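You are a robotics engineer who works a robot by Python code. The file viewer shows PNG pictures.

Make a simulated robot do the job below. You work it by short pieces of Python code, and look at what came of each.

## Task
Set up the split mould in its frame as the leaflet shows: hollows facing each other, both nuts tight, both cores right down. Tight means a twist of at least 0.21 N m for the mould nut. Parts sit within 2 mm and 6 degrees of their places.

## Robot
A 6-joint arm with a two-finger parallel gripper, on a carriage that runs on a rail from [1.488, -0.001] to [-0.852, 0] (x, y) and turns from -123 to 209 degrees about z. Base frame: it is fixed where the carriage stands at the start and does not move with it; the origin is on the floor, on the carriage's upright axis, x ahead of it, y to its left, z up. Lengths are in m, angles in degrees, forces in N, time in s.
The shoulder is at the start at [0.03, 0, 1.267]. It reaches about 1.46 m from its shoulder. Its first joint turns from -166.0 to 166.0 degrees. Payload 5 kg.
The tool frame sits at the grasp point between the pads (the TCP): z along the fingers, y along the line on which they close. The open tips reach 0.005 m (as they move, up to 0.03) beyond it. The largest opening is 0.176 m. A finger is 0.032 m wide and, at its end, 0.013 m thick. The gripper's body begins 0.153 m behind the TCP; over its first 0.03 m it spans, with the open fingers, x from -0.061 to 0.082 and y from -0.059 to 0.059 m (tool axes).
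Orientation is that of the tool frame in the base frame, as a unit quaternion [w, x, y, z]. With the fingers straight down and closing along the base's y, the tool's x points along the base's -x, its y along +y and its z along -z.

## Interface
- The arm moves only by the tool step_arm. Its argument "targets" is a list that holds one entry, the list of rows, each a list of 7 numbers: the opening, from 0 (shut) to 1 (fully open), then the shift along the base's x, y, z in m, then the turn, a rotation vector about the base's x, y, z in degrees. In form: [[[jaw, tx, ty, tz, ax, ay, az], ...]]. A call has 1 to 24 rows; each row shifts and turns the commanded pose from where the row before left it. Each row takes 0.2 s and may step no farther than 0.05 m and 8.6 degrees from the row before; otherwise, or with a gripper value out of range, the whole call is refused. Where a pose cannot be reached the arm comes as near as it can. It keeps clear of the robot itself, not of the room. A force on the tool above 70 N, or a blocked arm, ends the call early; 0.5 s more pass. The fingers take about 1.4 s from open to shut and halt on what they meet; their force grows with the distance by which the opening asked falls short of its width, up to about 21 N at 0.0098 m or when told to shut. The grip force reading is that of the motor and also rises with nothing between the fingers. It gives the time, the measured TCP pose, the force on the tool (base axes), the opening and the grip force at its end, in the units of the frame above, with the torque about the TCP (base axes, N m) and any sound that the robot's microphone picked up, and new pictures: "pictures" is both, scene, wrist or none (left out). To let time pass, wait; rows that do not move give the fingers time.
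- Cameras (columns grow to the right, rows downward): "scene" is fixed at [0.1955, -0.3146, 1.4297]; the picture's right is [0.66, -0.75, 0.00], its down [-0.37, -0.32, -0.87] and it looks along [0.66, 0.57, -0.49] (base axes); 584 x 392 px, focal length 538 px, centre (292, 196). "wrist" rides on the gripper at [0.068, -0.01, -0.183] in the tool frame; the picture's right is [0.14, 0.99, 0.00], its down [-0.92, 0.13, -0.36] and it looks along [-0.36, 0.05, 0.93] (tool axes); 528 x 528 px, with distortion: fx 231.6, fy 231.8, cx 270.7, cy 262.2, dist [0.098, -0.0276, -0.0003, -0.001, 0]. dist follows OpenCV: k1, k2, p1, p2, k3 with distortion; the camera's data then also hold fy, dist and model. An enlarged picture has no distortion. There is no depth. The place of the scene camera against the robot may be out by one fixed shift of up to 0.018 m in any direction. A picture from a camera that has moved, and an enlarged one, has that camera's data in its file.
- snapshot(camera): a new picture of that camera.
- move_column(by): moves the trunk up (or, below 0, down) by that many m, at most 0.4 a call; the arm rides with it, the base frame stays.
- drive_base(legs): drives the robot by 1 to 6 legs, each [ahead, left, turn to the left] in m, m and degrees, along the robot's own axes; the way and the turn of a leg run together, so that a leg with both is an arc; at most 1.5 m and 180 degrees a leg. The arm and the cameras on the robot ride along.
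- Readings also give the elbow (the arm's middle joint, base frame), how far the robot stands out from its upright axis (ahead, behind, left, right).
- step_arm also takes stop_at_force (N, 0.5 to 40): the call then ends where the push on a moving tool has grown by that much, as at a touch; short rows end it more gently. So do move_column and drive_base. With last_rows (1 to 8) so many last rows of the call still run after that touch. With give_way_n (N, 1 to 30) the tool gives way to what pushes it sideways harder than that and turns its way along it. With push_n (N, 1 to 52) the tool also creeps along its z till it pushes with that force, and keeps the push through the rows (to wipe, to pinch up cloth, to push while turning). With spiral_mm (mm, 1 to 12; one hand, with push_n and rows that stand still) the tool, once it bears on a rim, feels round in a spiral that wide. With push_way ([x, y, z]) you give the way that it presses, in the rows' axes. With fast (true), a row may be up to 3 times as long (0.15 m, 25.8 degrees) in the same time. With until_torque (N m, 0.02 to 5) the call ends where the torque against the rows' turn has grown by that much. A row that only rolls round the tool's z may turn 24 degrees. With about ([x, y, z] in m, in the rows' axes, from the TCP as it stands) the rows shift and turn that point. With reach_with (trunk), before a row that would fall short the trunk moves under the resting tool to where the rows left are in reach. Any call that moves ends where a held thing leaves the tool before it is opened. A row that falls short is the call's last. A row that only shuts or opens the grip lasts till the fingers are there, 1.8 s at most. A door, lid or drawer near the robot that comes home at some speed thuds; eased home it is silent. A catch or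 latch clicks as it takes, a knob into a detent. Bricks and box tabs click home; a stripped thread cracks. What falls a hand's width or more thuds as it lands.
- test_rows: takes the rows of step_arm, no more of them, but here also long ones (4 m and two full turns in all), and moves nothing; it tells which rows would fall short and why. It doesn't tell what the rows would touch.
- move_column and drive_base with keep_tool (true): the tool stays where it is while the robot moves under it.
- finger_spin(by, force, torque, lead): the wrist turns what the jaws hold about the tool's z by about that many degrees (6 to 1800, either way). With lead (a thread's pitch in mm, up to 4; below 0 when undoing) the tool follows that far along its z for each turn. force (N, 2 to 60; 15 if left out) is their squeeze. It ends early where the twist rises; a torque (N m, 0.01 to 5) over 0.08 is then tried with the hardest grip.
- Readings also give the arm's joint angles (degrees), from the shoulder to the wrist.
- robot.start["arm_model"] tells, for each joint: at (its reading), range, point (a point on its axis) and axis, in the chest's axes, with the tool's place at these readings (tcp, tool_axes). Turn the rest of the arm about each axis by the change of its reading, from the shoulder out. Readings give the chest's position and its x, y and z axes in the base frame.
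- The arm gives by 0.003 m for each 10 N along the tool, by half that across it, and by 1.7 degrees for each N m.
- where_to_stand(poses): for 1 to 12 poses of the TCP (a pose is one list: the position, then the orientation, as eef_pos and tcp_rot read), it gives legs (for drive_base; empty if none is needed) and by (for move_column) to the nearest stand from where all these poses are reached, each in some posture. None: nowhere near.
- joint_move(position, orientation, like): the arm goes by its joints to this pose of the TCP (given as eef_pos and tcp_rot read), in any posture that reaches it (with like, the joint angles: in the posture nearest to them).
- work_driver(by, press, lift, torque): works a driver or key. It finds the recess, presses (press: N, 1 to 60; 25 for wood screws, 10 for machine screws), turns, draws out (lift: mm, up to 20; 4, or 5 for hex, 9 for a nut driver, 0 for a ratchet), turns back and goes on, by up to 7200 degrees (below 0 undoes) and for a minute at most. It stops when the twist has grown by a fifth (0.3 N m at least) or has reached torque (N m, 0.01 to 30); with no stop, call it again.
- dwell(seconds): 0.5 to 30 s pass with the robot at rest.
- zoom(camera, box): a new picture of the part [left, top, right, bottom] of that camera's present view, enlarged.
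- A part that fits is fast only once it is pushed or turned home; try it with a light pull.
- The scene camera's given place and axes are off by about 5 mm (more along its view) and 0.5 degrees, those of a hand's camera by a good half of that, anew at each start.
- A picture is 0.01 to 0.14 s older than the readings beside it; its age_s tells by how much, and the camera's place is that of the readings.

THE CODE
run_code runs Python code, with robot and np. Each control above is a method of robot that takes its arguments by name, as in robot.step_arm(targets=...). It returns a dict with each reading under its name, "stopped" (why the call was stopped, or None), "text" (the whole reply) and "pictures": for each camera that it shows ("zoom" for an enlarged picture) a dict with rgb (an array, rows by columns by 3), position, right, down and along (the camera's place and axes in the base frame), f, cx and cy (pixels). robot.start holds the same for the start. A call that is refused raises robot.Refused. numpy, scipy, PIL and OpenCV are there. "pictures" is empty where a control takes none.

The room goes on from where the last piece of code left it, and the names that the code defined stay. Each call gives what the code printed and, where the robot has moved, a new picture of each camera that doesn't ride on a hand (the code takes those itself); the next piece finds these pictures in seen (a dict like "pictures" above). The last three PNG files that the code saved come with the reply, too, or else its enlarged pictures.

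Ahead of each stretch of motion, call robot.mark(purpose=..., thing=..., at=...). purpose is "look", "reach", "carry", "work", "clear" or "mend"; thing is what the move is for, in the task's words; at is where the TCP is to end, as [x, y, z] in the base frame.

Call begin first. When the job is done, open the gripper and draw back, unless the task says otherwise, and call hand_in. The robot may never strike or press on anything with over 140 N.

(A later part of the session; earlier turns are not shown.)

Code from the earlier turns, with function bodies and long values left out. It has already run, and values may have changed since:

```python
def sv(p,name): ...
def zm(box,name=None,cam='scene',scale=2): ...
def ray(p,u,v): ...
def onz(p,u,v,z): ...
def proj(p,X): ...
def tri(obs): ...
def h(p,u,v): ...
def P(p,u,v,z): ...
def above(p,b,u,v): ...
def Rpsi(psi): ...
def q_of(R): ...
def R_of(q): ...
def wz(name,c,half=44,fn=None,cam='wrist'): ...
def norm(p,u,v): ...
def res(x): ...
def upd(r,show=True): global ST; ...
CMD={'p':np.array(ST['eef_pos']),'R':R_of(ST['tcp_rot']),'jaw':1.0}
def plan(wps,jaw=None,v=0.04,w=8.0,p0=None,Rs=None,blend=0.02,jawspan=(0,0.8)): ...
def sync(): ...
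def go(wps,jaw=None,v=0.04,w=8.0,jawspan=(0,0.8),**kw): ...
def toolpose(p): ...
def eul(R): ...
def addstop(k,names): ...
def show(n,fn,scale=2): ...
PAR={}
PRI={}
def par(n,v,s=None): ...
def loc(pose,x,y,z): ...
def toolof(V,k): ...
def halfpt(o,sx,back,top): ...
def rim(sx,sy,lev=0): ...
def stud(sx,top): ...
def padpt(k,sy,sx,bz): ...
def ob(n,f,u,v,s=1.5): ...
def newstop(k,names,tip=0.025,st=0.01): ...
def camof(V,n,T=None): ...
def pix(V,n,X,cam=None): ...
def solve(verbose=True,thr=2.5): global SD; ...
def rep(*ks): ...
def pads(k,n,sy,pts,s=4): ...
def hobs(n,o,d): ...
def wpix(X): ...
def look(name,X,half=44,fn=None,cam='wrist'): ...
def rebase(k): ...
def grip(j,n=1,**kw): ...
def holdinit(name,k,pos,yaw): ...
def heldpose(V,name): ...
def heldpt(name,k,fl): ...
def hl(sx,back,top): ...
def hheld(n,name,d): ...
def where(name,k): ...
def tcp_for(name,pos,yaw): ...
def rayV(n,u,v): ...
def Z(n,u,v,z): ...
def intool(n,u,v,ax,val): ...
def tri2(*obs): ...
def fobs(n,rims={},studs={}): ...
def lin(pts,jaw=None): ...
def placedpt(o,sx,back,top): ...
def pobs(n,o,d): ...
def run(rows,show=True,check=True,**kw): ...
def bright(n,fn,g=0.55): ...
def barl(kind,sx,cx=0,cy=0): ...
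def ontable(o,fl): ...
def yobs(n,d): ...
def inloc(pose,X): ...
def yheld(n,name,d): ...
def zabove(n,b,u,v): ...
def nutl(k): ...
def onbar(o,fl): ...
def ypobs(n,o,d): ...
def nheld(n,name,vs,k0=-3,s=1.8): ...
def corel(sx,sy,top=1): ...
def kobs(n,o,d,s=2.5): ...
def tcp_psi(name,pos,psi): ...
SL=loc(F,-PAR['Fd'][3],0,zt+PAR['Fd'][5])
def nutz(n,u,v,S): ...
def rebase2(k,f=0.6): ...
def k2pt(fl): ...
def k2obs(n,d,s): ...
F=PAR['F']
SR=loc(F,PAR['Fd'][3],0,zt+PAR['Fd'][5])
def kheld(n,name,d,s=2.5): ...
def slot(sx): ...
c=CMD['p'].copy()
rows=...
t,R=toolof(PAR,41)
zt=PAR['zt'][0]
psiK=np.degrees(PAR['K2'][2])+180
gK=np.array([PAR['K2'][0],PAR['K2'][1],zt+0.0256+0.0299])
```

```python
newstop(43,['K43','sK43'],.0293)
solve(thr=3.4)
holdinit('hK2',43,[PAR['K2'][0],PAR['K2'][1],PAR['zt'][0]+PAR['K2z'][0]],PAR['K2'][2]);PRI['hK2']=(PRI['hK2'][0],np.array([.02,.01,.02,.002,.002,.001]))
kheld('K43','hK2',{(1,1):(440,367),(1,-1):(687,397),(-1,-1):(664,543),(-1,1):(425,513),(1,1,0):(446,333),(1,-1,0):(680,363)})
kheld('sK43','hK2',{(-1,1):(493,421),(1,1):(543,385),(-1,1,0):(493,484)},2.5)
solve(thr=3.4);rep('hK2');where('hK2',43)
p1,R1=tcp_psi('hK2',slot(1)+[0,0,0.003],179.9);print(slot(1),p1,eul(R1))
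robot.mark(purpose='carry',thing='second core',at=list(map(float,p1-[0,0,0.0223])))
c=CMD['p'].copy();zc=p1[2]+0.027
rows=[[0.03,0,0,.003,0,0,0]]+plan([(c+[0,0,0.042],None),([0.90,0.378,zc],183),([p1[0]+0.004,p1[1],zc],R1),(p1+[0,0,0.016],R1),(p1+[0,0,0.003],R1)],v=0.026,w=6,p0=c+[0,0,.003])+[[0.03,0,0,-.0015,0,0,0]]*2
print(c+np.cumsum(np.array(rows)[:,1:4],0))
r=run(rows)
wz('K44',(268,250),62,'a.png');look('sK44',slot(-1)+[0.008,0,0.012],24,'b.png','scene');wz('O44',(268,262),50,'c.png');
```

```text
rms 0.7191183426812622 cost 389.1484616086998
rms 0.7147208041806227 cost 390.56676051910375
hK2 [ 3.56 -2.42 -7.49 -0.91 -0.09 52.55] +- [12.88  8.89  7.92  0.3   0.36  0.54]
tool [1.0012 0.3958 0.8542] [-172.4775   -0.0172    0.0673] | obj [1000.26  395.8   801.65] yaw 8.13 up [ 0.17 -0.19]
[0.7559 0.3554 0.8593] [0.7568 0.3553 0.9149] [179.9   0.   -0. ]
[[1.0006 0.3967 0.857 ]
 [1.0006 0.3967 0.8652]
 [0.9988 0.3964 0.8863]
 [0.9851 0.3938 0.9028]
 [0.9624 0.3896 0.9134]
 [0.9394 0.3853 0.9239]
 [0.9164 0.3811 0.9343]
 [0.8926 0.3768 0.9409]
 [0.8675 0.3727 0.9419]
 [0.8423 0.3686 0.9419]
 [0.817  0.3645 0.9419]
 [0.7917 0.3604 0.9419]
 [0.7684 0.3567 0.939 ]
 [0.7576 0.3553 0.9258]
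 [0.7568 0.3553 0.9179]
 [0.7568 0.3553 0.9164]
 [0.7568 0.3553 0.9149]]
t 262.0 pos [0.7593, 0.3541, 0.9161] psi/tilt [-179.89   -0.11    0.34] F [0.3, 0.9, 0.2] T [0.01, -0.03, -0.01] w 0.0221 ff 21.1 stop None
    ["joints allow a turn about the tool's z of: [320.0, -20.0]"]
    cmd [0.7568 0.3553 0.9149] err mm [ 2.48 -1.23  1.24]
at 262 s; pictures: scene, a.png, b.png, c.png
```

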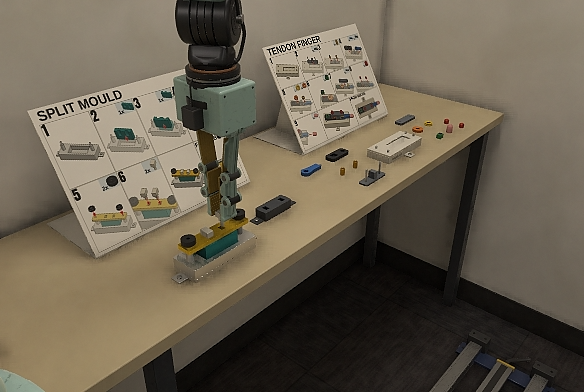

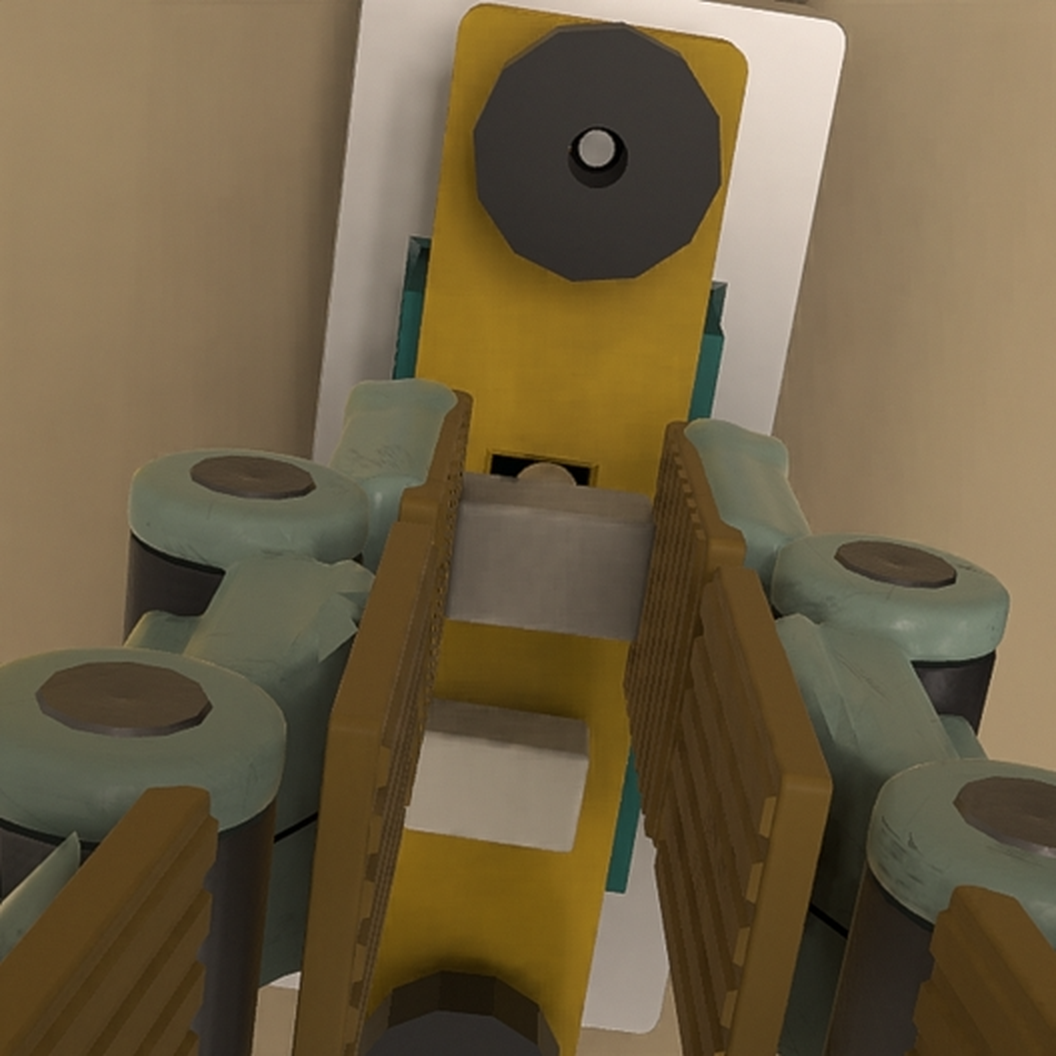

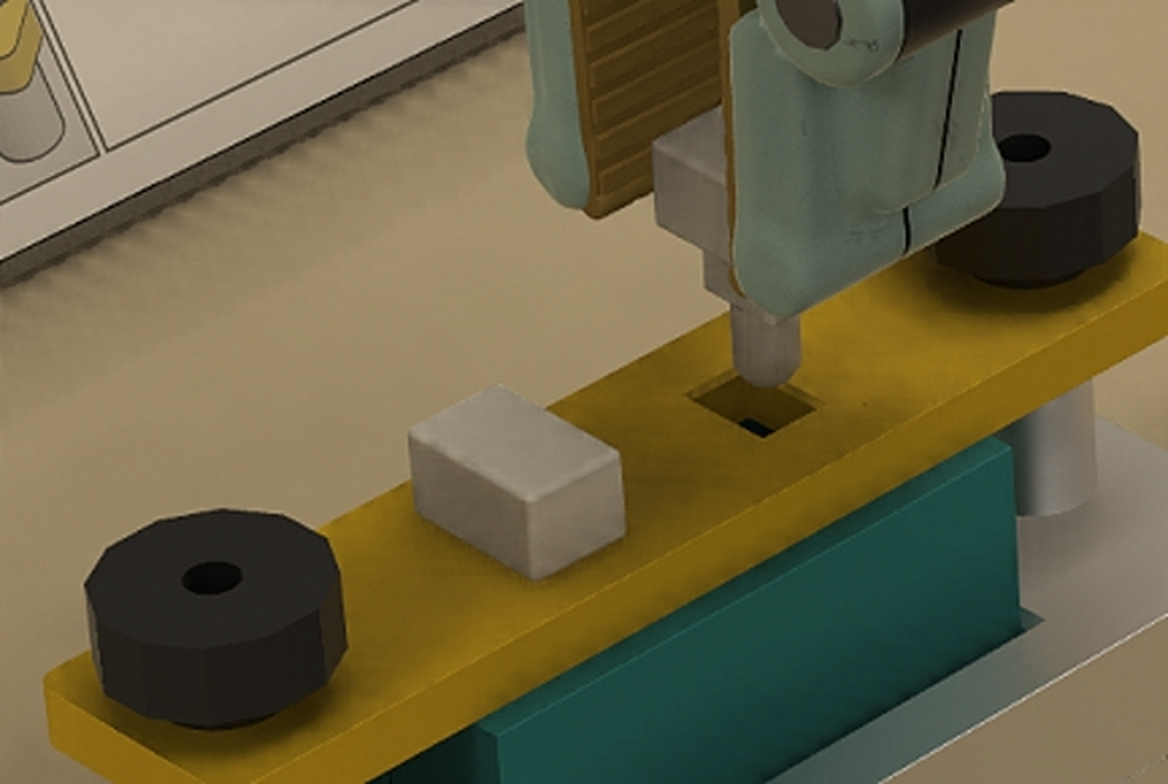

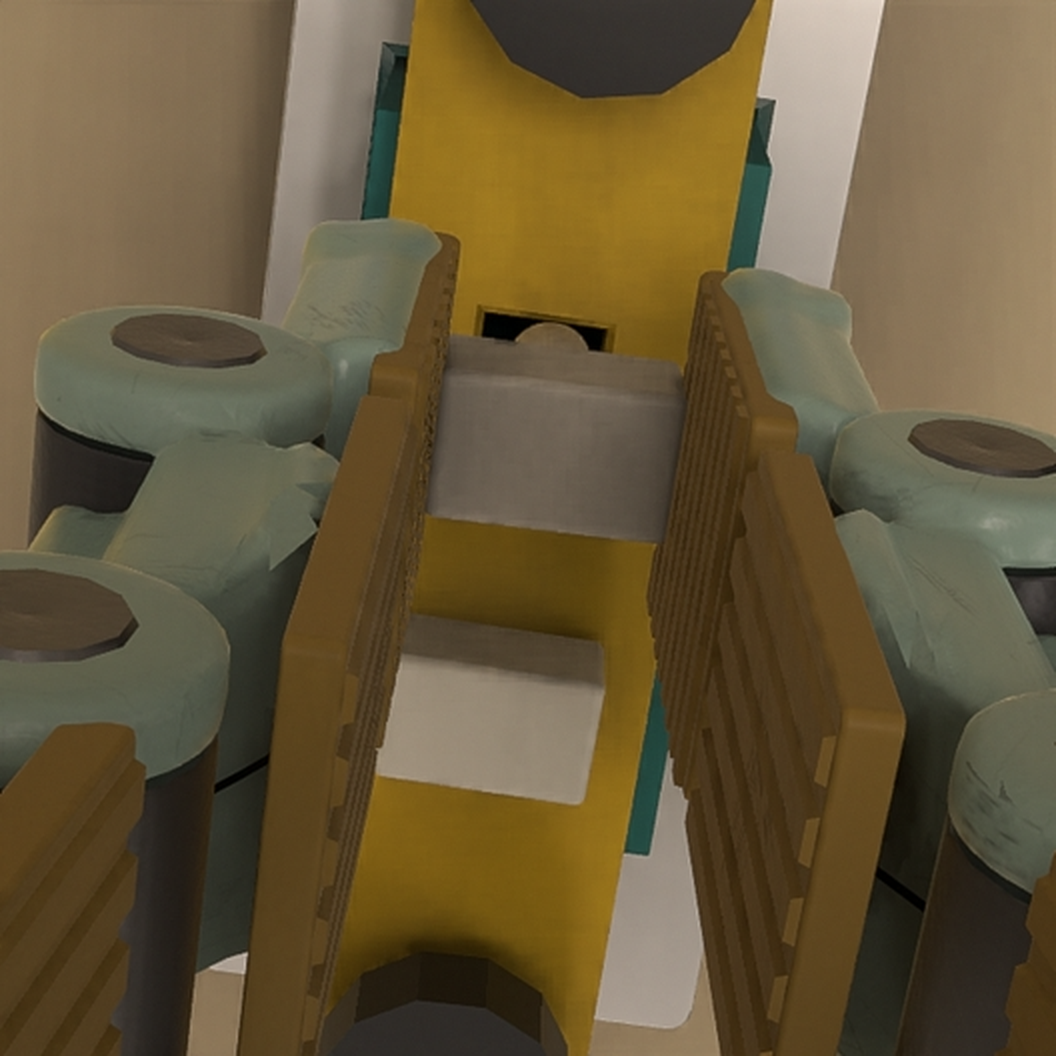

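```python
newstop(44,['K44','sK44','O44'],.0293)
KP={(1,1):(440,367),(1,-1):(687,397),(-1,-1):(664,543),(-1,1):(425,513),(1,1,0):(446,333),(1,-1,0):(680,363)}
kheld('O44','hK2',KP)
kheld('sK44','hK2',{(-1,1):(653,145),(-1,1,0):(656,223)},3)
ob('sK44',heldpt('hK2',44,lambda V:np.zeros(3)),768,376,3)
ob('O44',heldpt('hK2',44,lambda V:np.array([.004,0,.002])),554,323,3)
ypobs('O44','Yp',{('r',1,1,1):(477,305),('r',1,1,-1):(617,323)})
fobs('O44',{(1,1):(383,42),(1,-1):(775,100)});fobs('K44',{},{(1,1):(597,148)});pobs('O44','Ap',{(-1,1,1):(650,855)})
solve(thr=3.4);rep('hK2','Yp');p,Ro=where('hK2',44);off=p-slot(1);print('off',off*1000)
rebase2(44,0.85)
pa,Ra=tcp_for('hK2',slot(1)+[0,0,0.0003],PAR['Yp'][2]);print(eul(Ra))
r=run(lin([(pa,Ra,3)]),stop_at_force=5)
wz('K45',(268,250),62,'a.png');look('sK45',slot(-1)+[0.008,0,0.012],24,'b.png','scene');wz('O45',(268,262),50,'c.png');
```

```text
rms 0.7101650046664034 cost 398.3719725096575
hK2 [11.77 -3.99 -5.68 -1.15 -0.27 53.13] +- [8.09 6.56 5.8  0.21 0.23 0.46]
Yp [737.84 355.42  -0.  ] +- [0.13 0.12 2.03]
tool [0.7585 0.3539 0.9157] [-179.8224   -0.1027    0.3698] | obj [757.48 354.49 862.61] yaw 0.68 up [ 0.16 -0.99]
off [ 1.5842 -0.9289  3.2189]
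offset mm [ 1.72 -1.45  0.88] deg [ 0.37 -0.1   0.28]
[179.4956  -0.2577  -0.6227]
t 263.0 pos [0.7559, 0.3557, 0.9123] psi/tilt [179.65  -0.46  -0.69] F [-0.1, 0.2, -0.6] T [0.0, 0.02, 0.01] w 0.0221 ff 20.6 stop None
    ["joints allow a turn about the tool's z of: [320.0, -20.0]"]
    cmd [0.7568 0.3557 0.9128] err mm [-0.91 -0.02 -0.52]
at 263 s; pictures: scene, a.png, b.png, c.png
```

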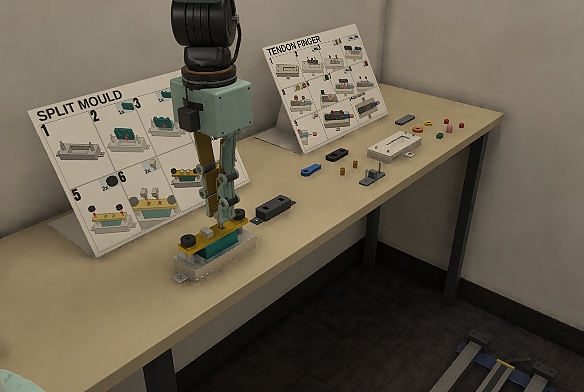

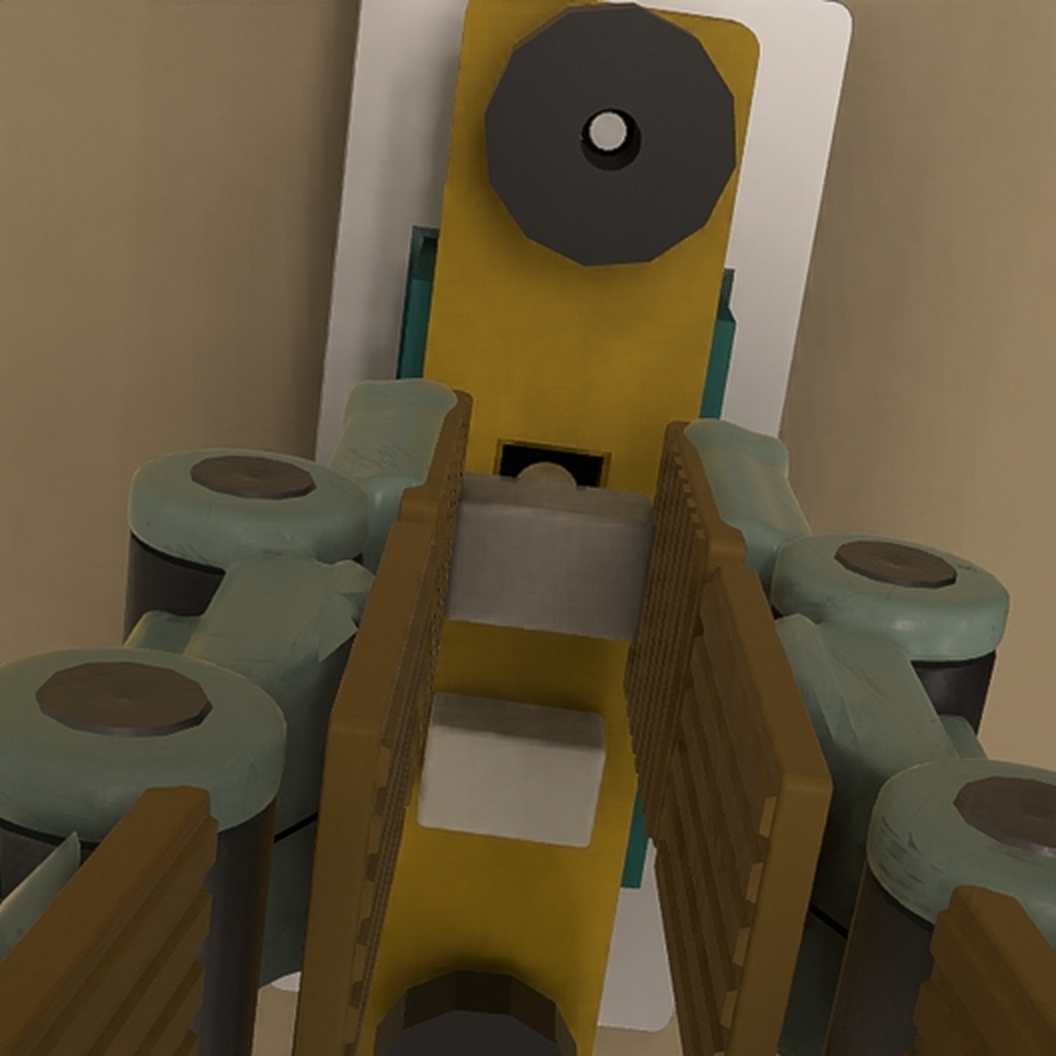

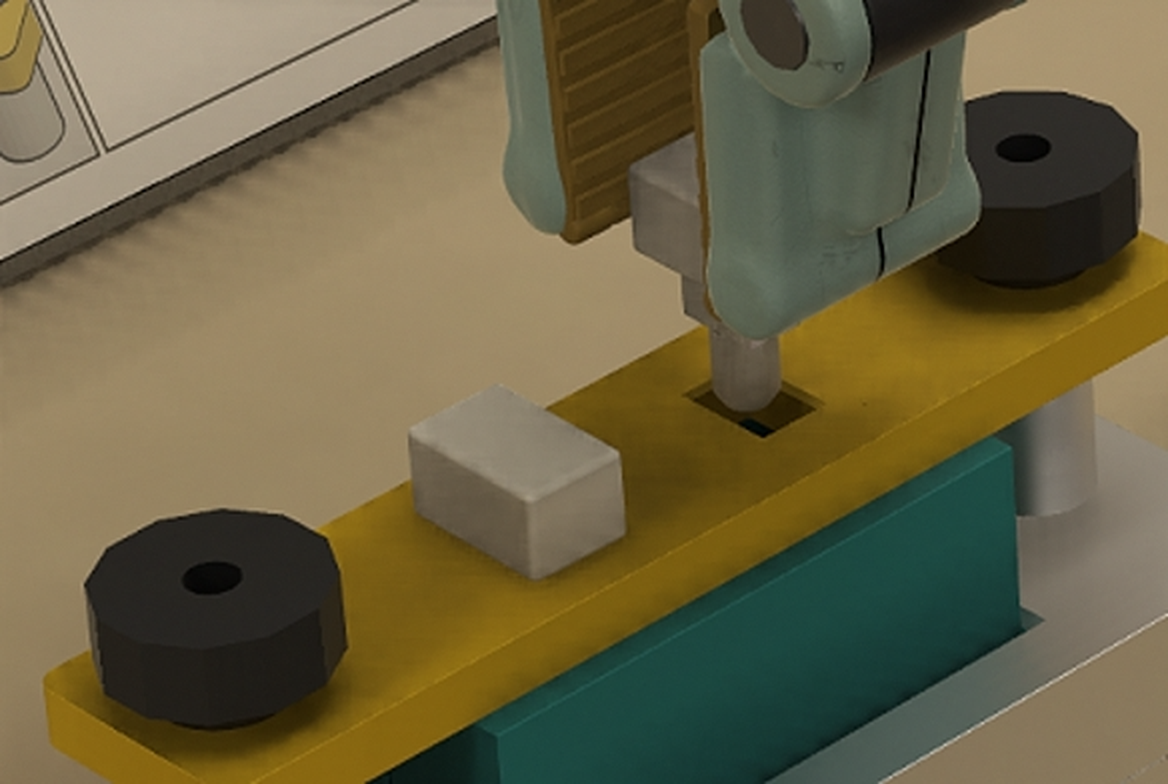

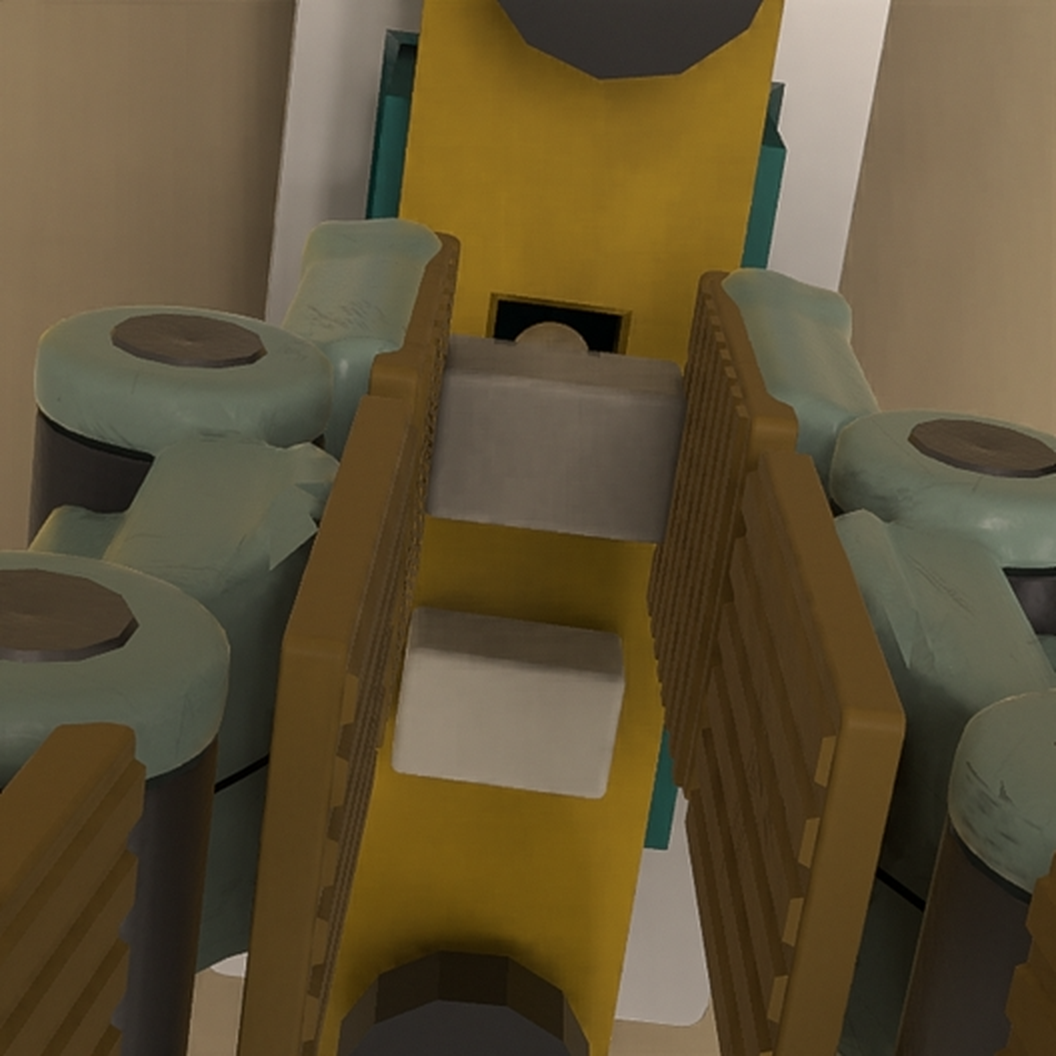

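```python
newstop(45,['K45','sK45','O45'],.0293)
kheld('sK45','hK2',{(-1,1):(629,168),(-1,1,0):(634,247)},3)
ob('sK45',heldpt('hK2',45,lambda V:np.zeros(3)),747,399,3)
ypobs('O45','Yp',{('r',1,1,1):(491,293),('r',1,1,-1):(632,310)})
fobs('O45',{(1,1):(386,29),(1,-1):(785,83)});fobs('K45',{},{(1,1):(608,131)});pobs('O45','Ap',{(-1,1,1):(668,849)})
solve(thr=3.4);p,Ro=where('hK2',45);off=p-slot(1);print('off',off*1000)
assert np.abs(off[:2]).max()<0.0013
rebase2(45,0.6)
pts=[(tcp_for('hK2',slot(1)+[0,0,dz],PAR['Yp'][2]))+(n,) for dz,n in[(-0.004,3),(-0.011,2),(-0.014,2),(-0.019,2),(-0.0222,3)]]
r=run(lin(pts),stop_at_force=8);print(pts[-1][0])
look('sK46',slot(-1)+[0.008,0,0.012],24,'b.png','scene');wz('K46',(268,250),62,'a.png');
```

```text
rms 0.7070970184304344 cost 402.28508877516344
tool [0.7559 0.356  0.9129] [179.6654  -0.4195  -0.6405] | obj [755.12 355.69 859.78] yaw 0.13 up [-0.12 -0.07]
off [-0.736   0.3075  0.392 ]
offset mm [-0.93  0.25  0.04] deg [-0.02 -0.16  0.17]
t 265.7 pos [0.7587, 0.3565, 0.8937] psi/tilt [179.2    0.01  -1.03] F [-0.2, -1.3, 0.5] T [-0.03, 0.0, -0.03] w 0.0221 ff 20.2 stop stopped in row 11: the force on the tool changed by as much as was asked; the commanded pose now lies on the row's line, as far along as the tool got
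    ["joints allow a turn about the tool's z of: [320.0, -20.0]", "stopped in row 11: the force on the tool changed by as much as was asked; the commanded pose now lies on the row's line, as far along as the tool got"]
    cmd [0.7587 0.3565 0.8937] err mm [0. 0. 0.]
[0.7567 0.3557 0.8903]
at 266 s; pictures: scene, b.png, a.png
```

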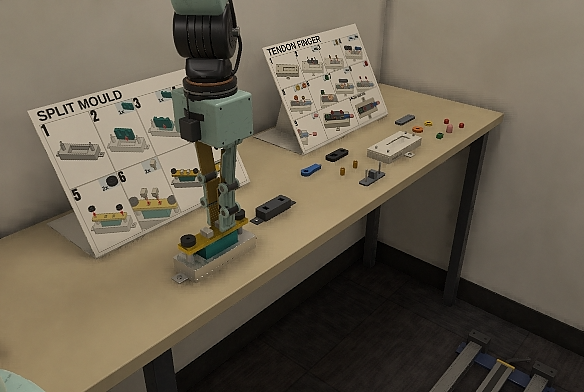

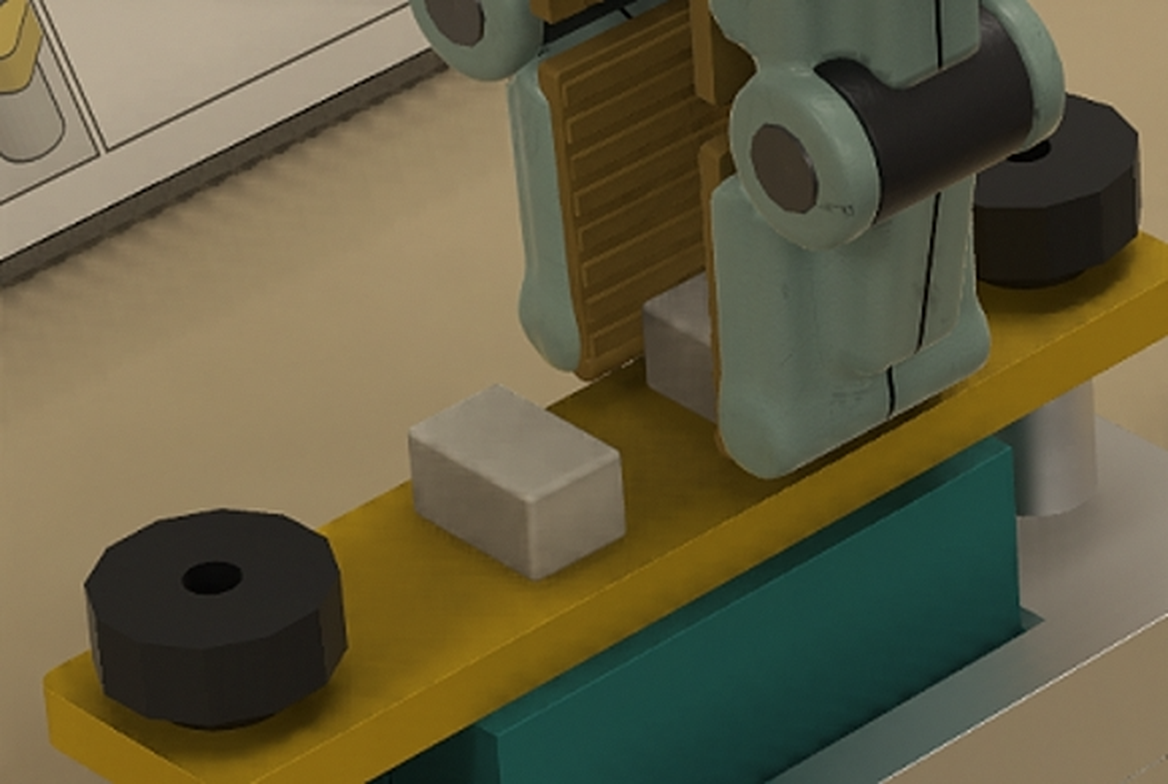

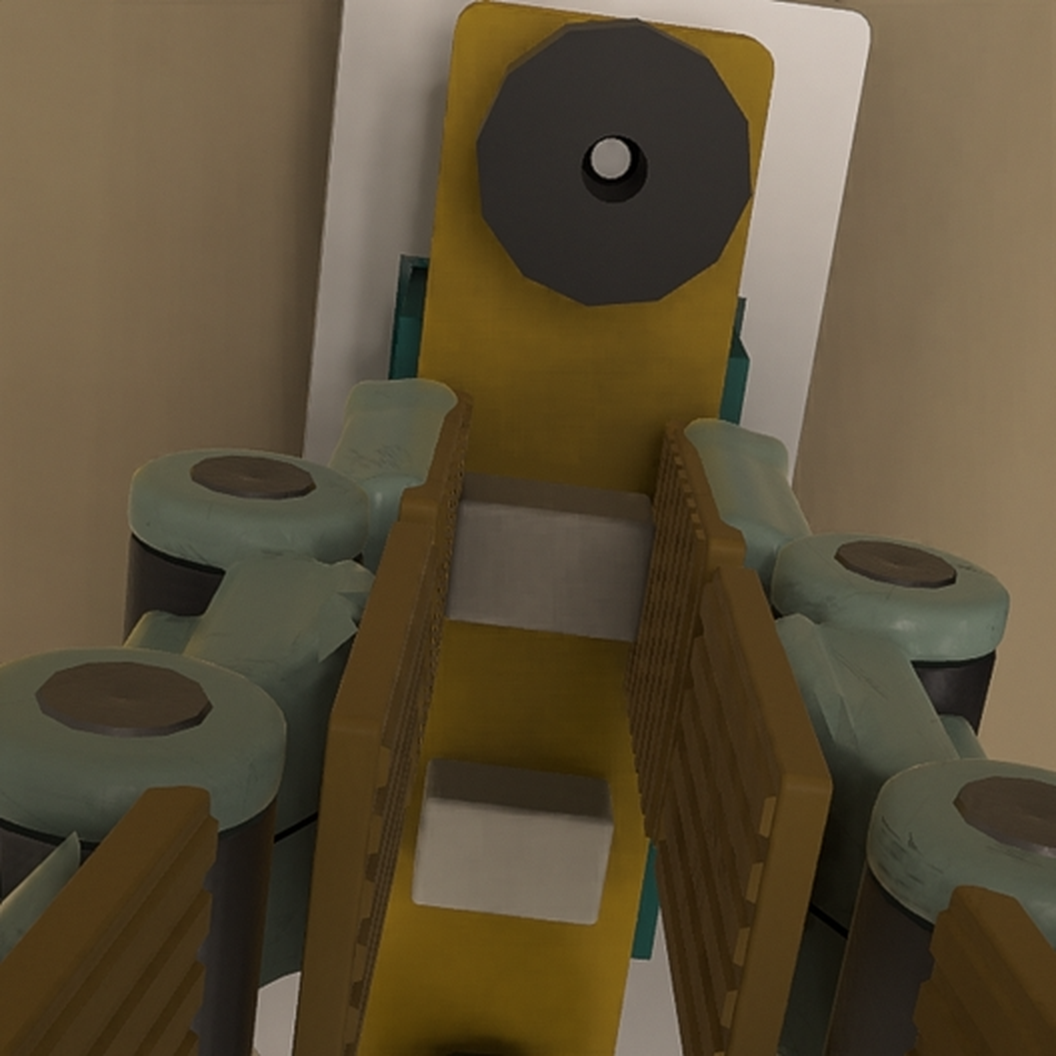

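```python
hb=(zabove('sK46',slot(1)+[-.0068,.0108,0],647,384)-slot(1)[2])*1000;print('head bottom above bar',hb)
assert hb<1.6
c=CMD['p'].copy();e=c+[0,-0.04,0.13]
robot.mark(purpose='clear',thing='split mould',at=list(map(float,e)))
r=run([[0.2,0,0,0,0,0,0],[0.2,0,0,.006,0,0,0]]+[[min(0.2+0.07*i,0.5)]+x[1:] for i,x in enumerate(plan([(c+[0,0,0.05],None),(e,179.5)],v=0.03,p0=c+[0,0,.006]))])
look('sK47',slot(-1)+[0.008,0,0.012],24,'b.png','scene');look('F47',loc(F,0,0,0.86),60,'a.png');look('sF47',loc(F,0,0,0.845),40,'c.png','scene');
```

```text
head bottom above bar 0.9809353686529576
t 268.1 pos [0.7566, 0.3122, 1.0253] psi/tilt [179.66  -0.35   0.57] F [1.5, -0.3, -0.5] T [0.04, 0.03, 0.01] w 0.0884 ff 0.0 stop None
    ["joints allow a turn about the tool's z of: [320.0, -20.0]"]
    cmd [0.7587 0.3165 1.0237] err mm [-2.1 -4.3  1.6]
at 268 s; pictures: scene, b.png, a.png, c.png
```

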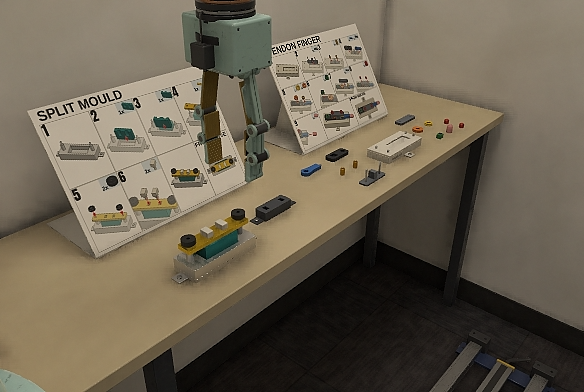

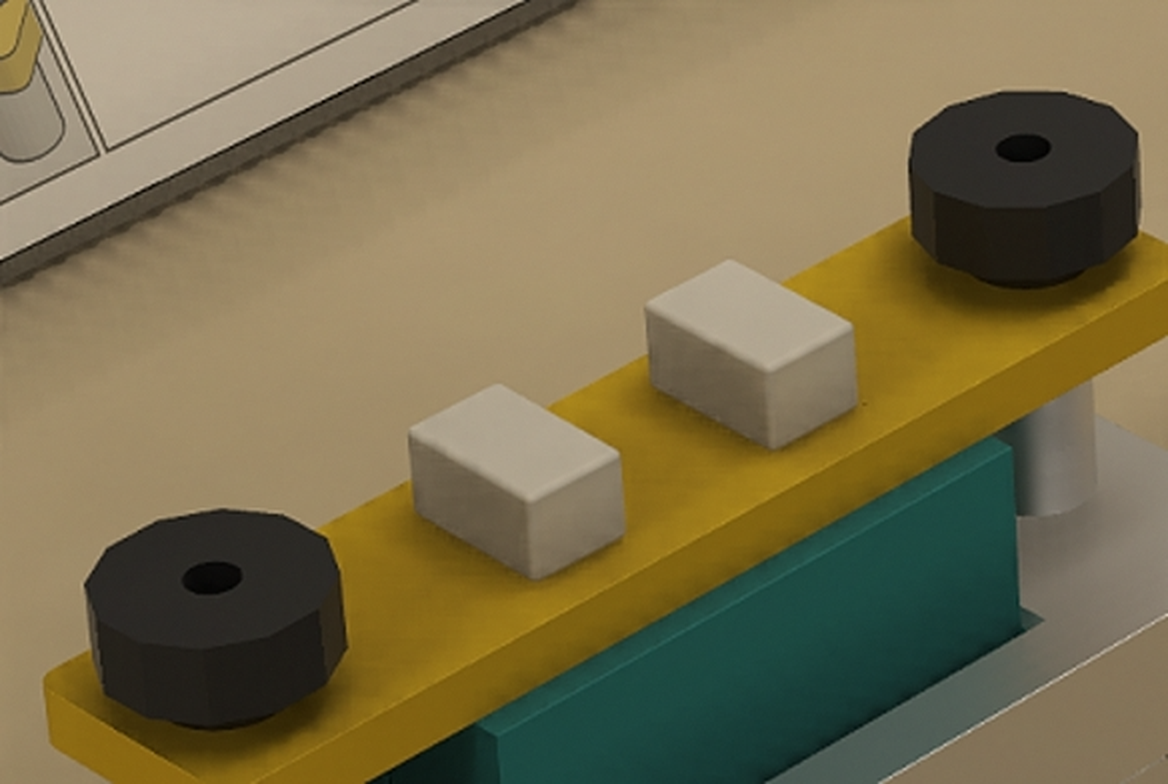

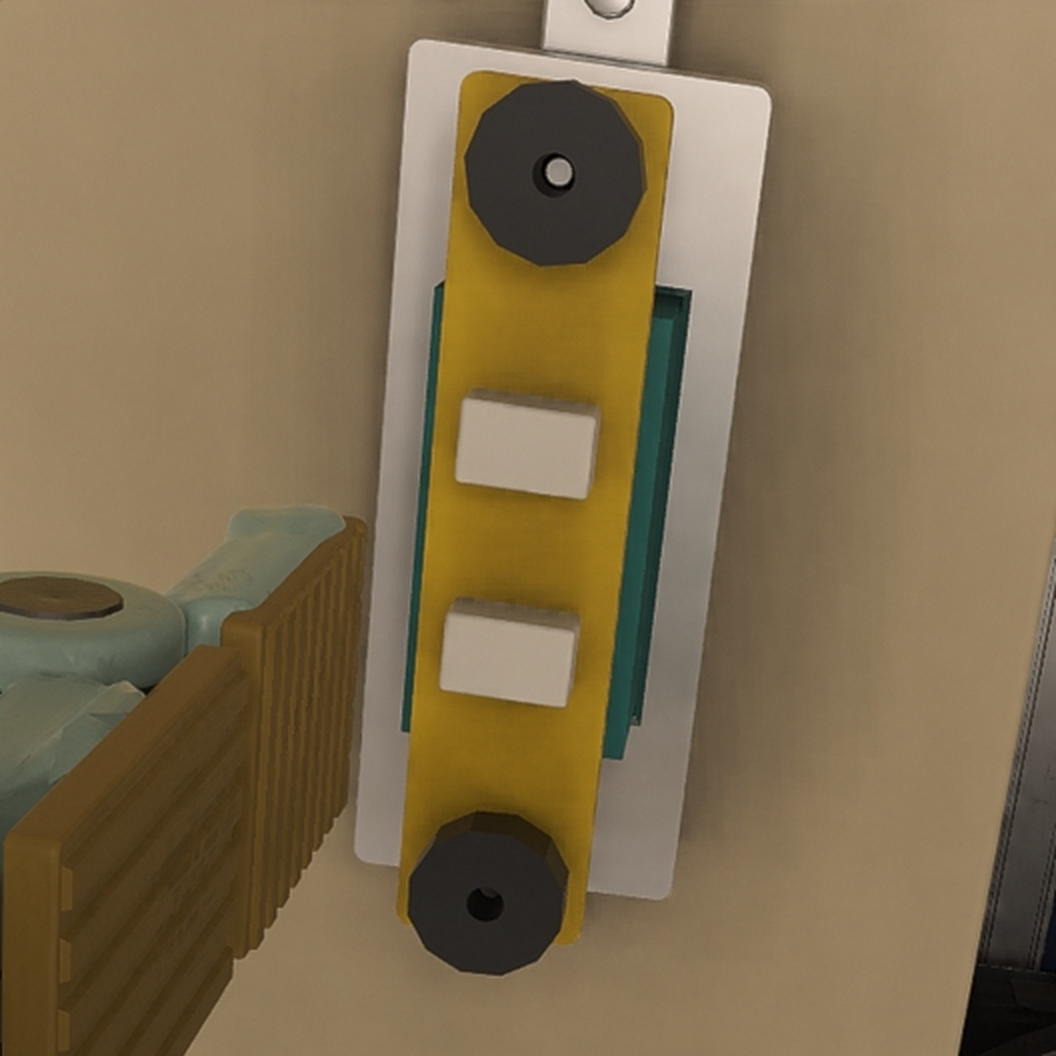

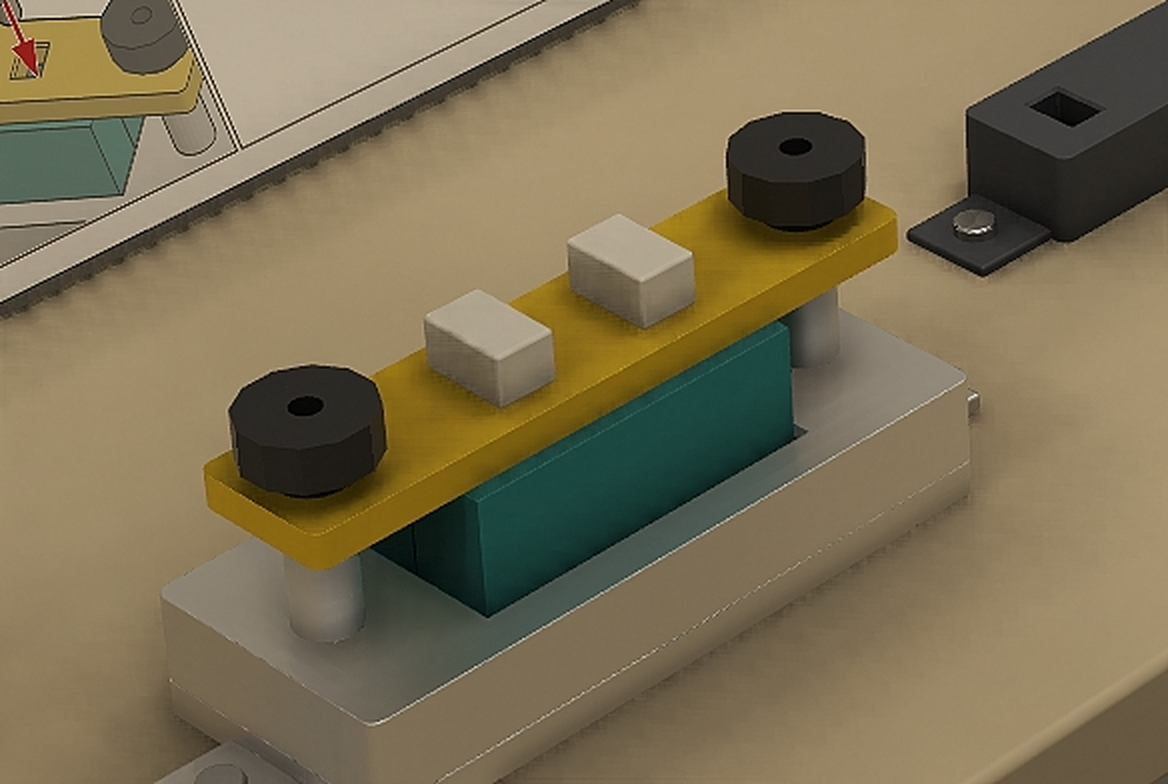

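```python
for s_,pts in [(-1,[(-1,1,408,431),(-1,-1,530,501),(1,-1,621,453),(1,1,498,382)]),(1,[(-1,1,645,305),(-1,-1,769,371),(1,-1,853,326),(1,1,730,259)])]:
    print('core',s_,'top above bar',np.round([(zabove('sK47',slot(s_)+[sx*.0068,sy*.0108,0],u,v)-slot(s_)[2])*1000 for sx,sy,u,v in pts],2))
print('nut gaps',nutz('sK47',212,577,SL),nutz('sK47',1023,148,SR));rep('F','Ap','Bq','Yp','Kd')
```

```text
core -1 top above bar [11.71 11.63 11.5  11.91]
core 1 top above bar [11.9  11.9  11.7  11.99]
nut gaps 0.22840648150401766 0.09891395690009297
F [737.82 354.78  -0.14] +- [0.12 0.11 0.79]
Ap [737.44 354.58   1.56] +- [0.13 0.13 1.44]
Bq [ 737.44  355.38 3141.78] +- [0.15 0.14 1.94]
Yp [737.81 355.38   0.11] +- [0.12 0.12 1.99]
Kd [ 6.78 10.81 30.56 19.64] +- [0.03 0.03 0.21 0.25]
at 268 s; pictures: none, as the robot has not moved
```

Request:
hand_in()

```text
Handed in.
```

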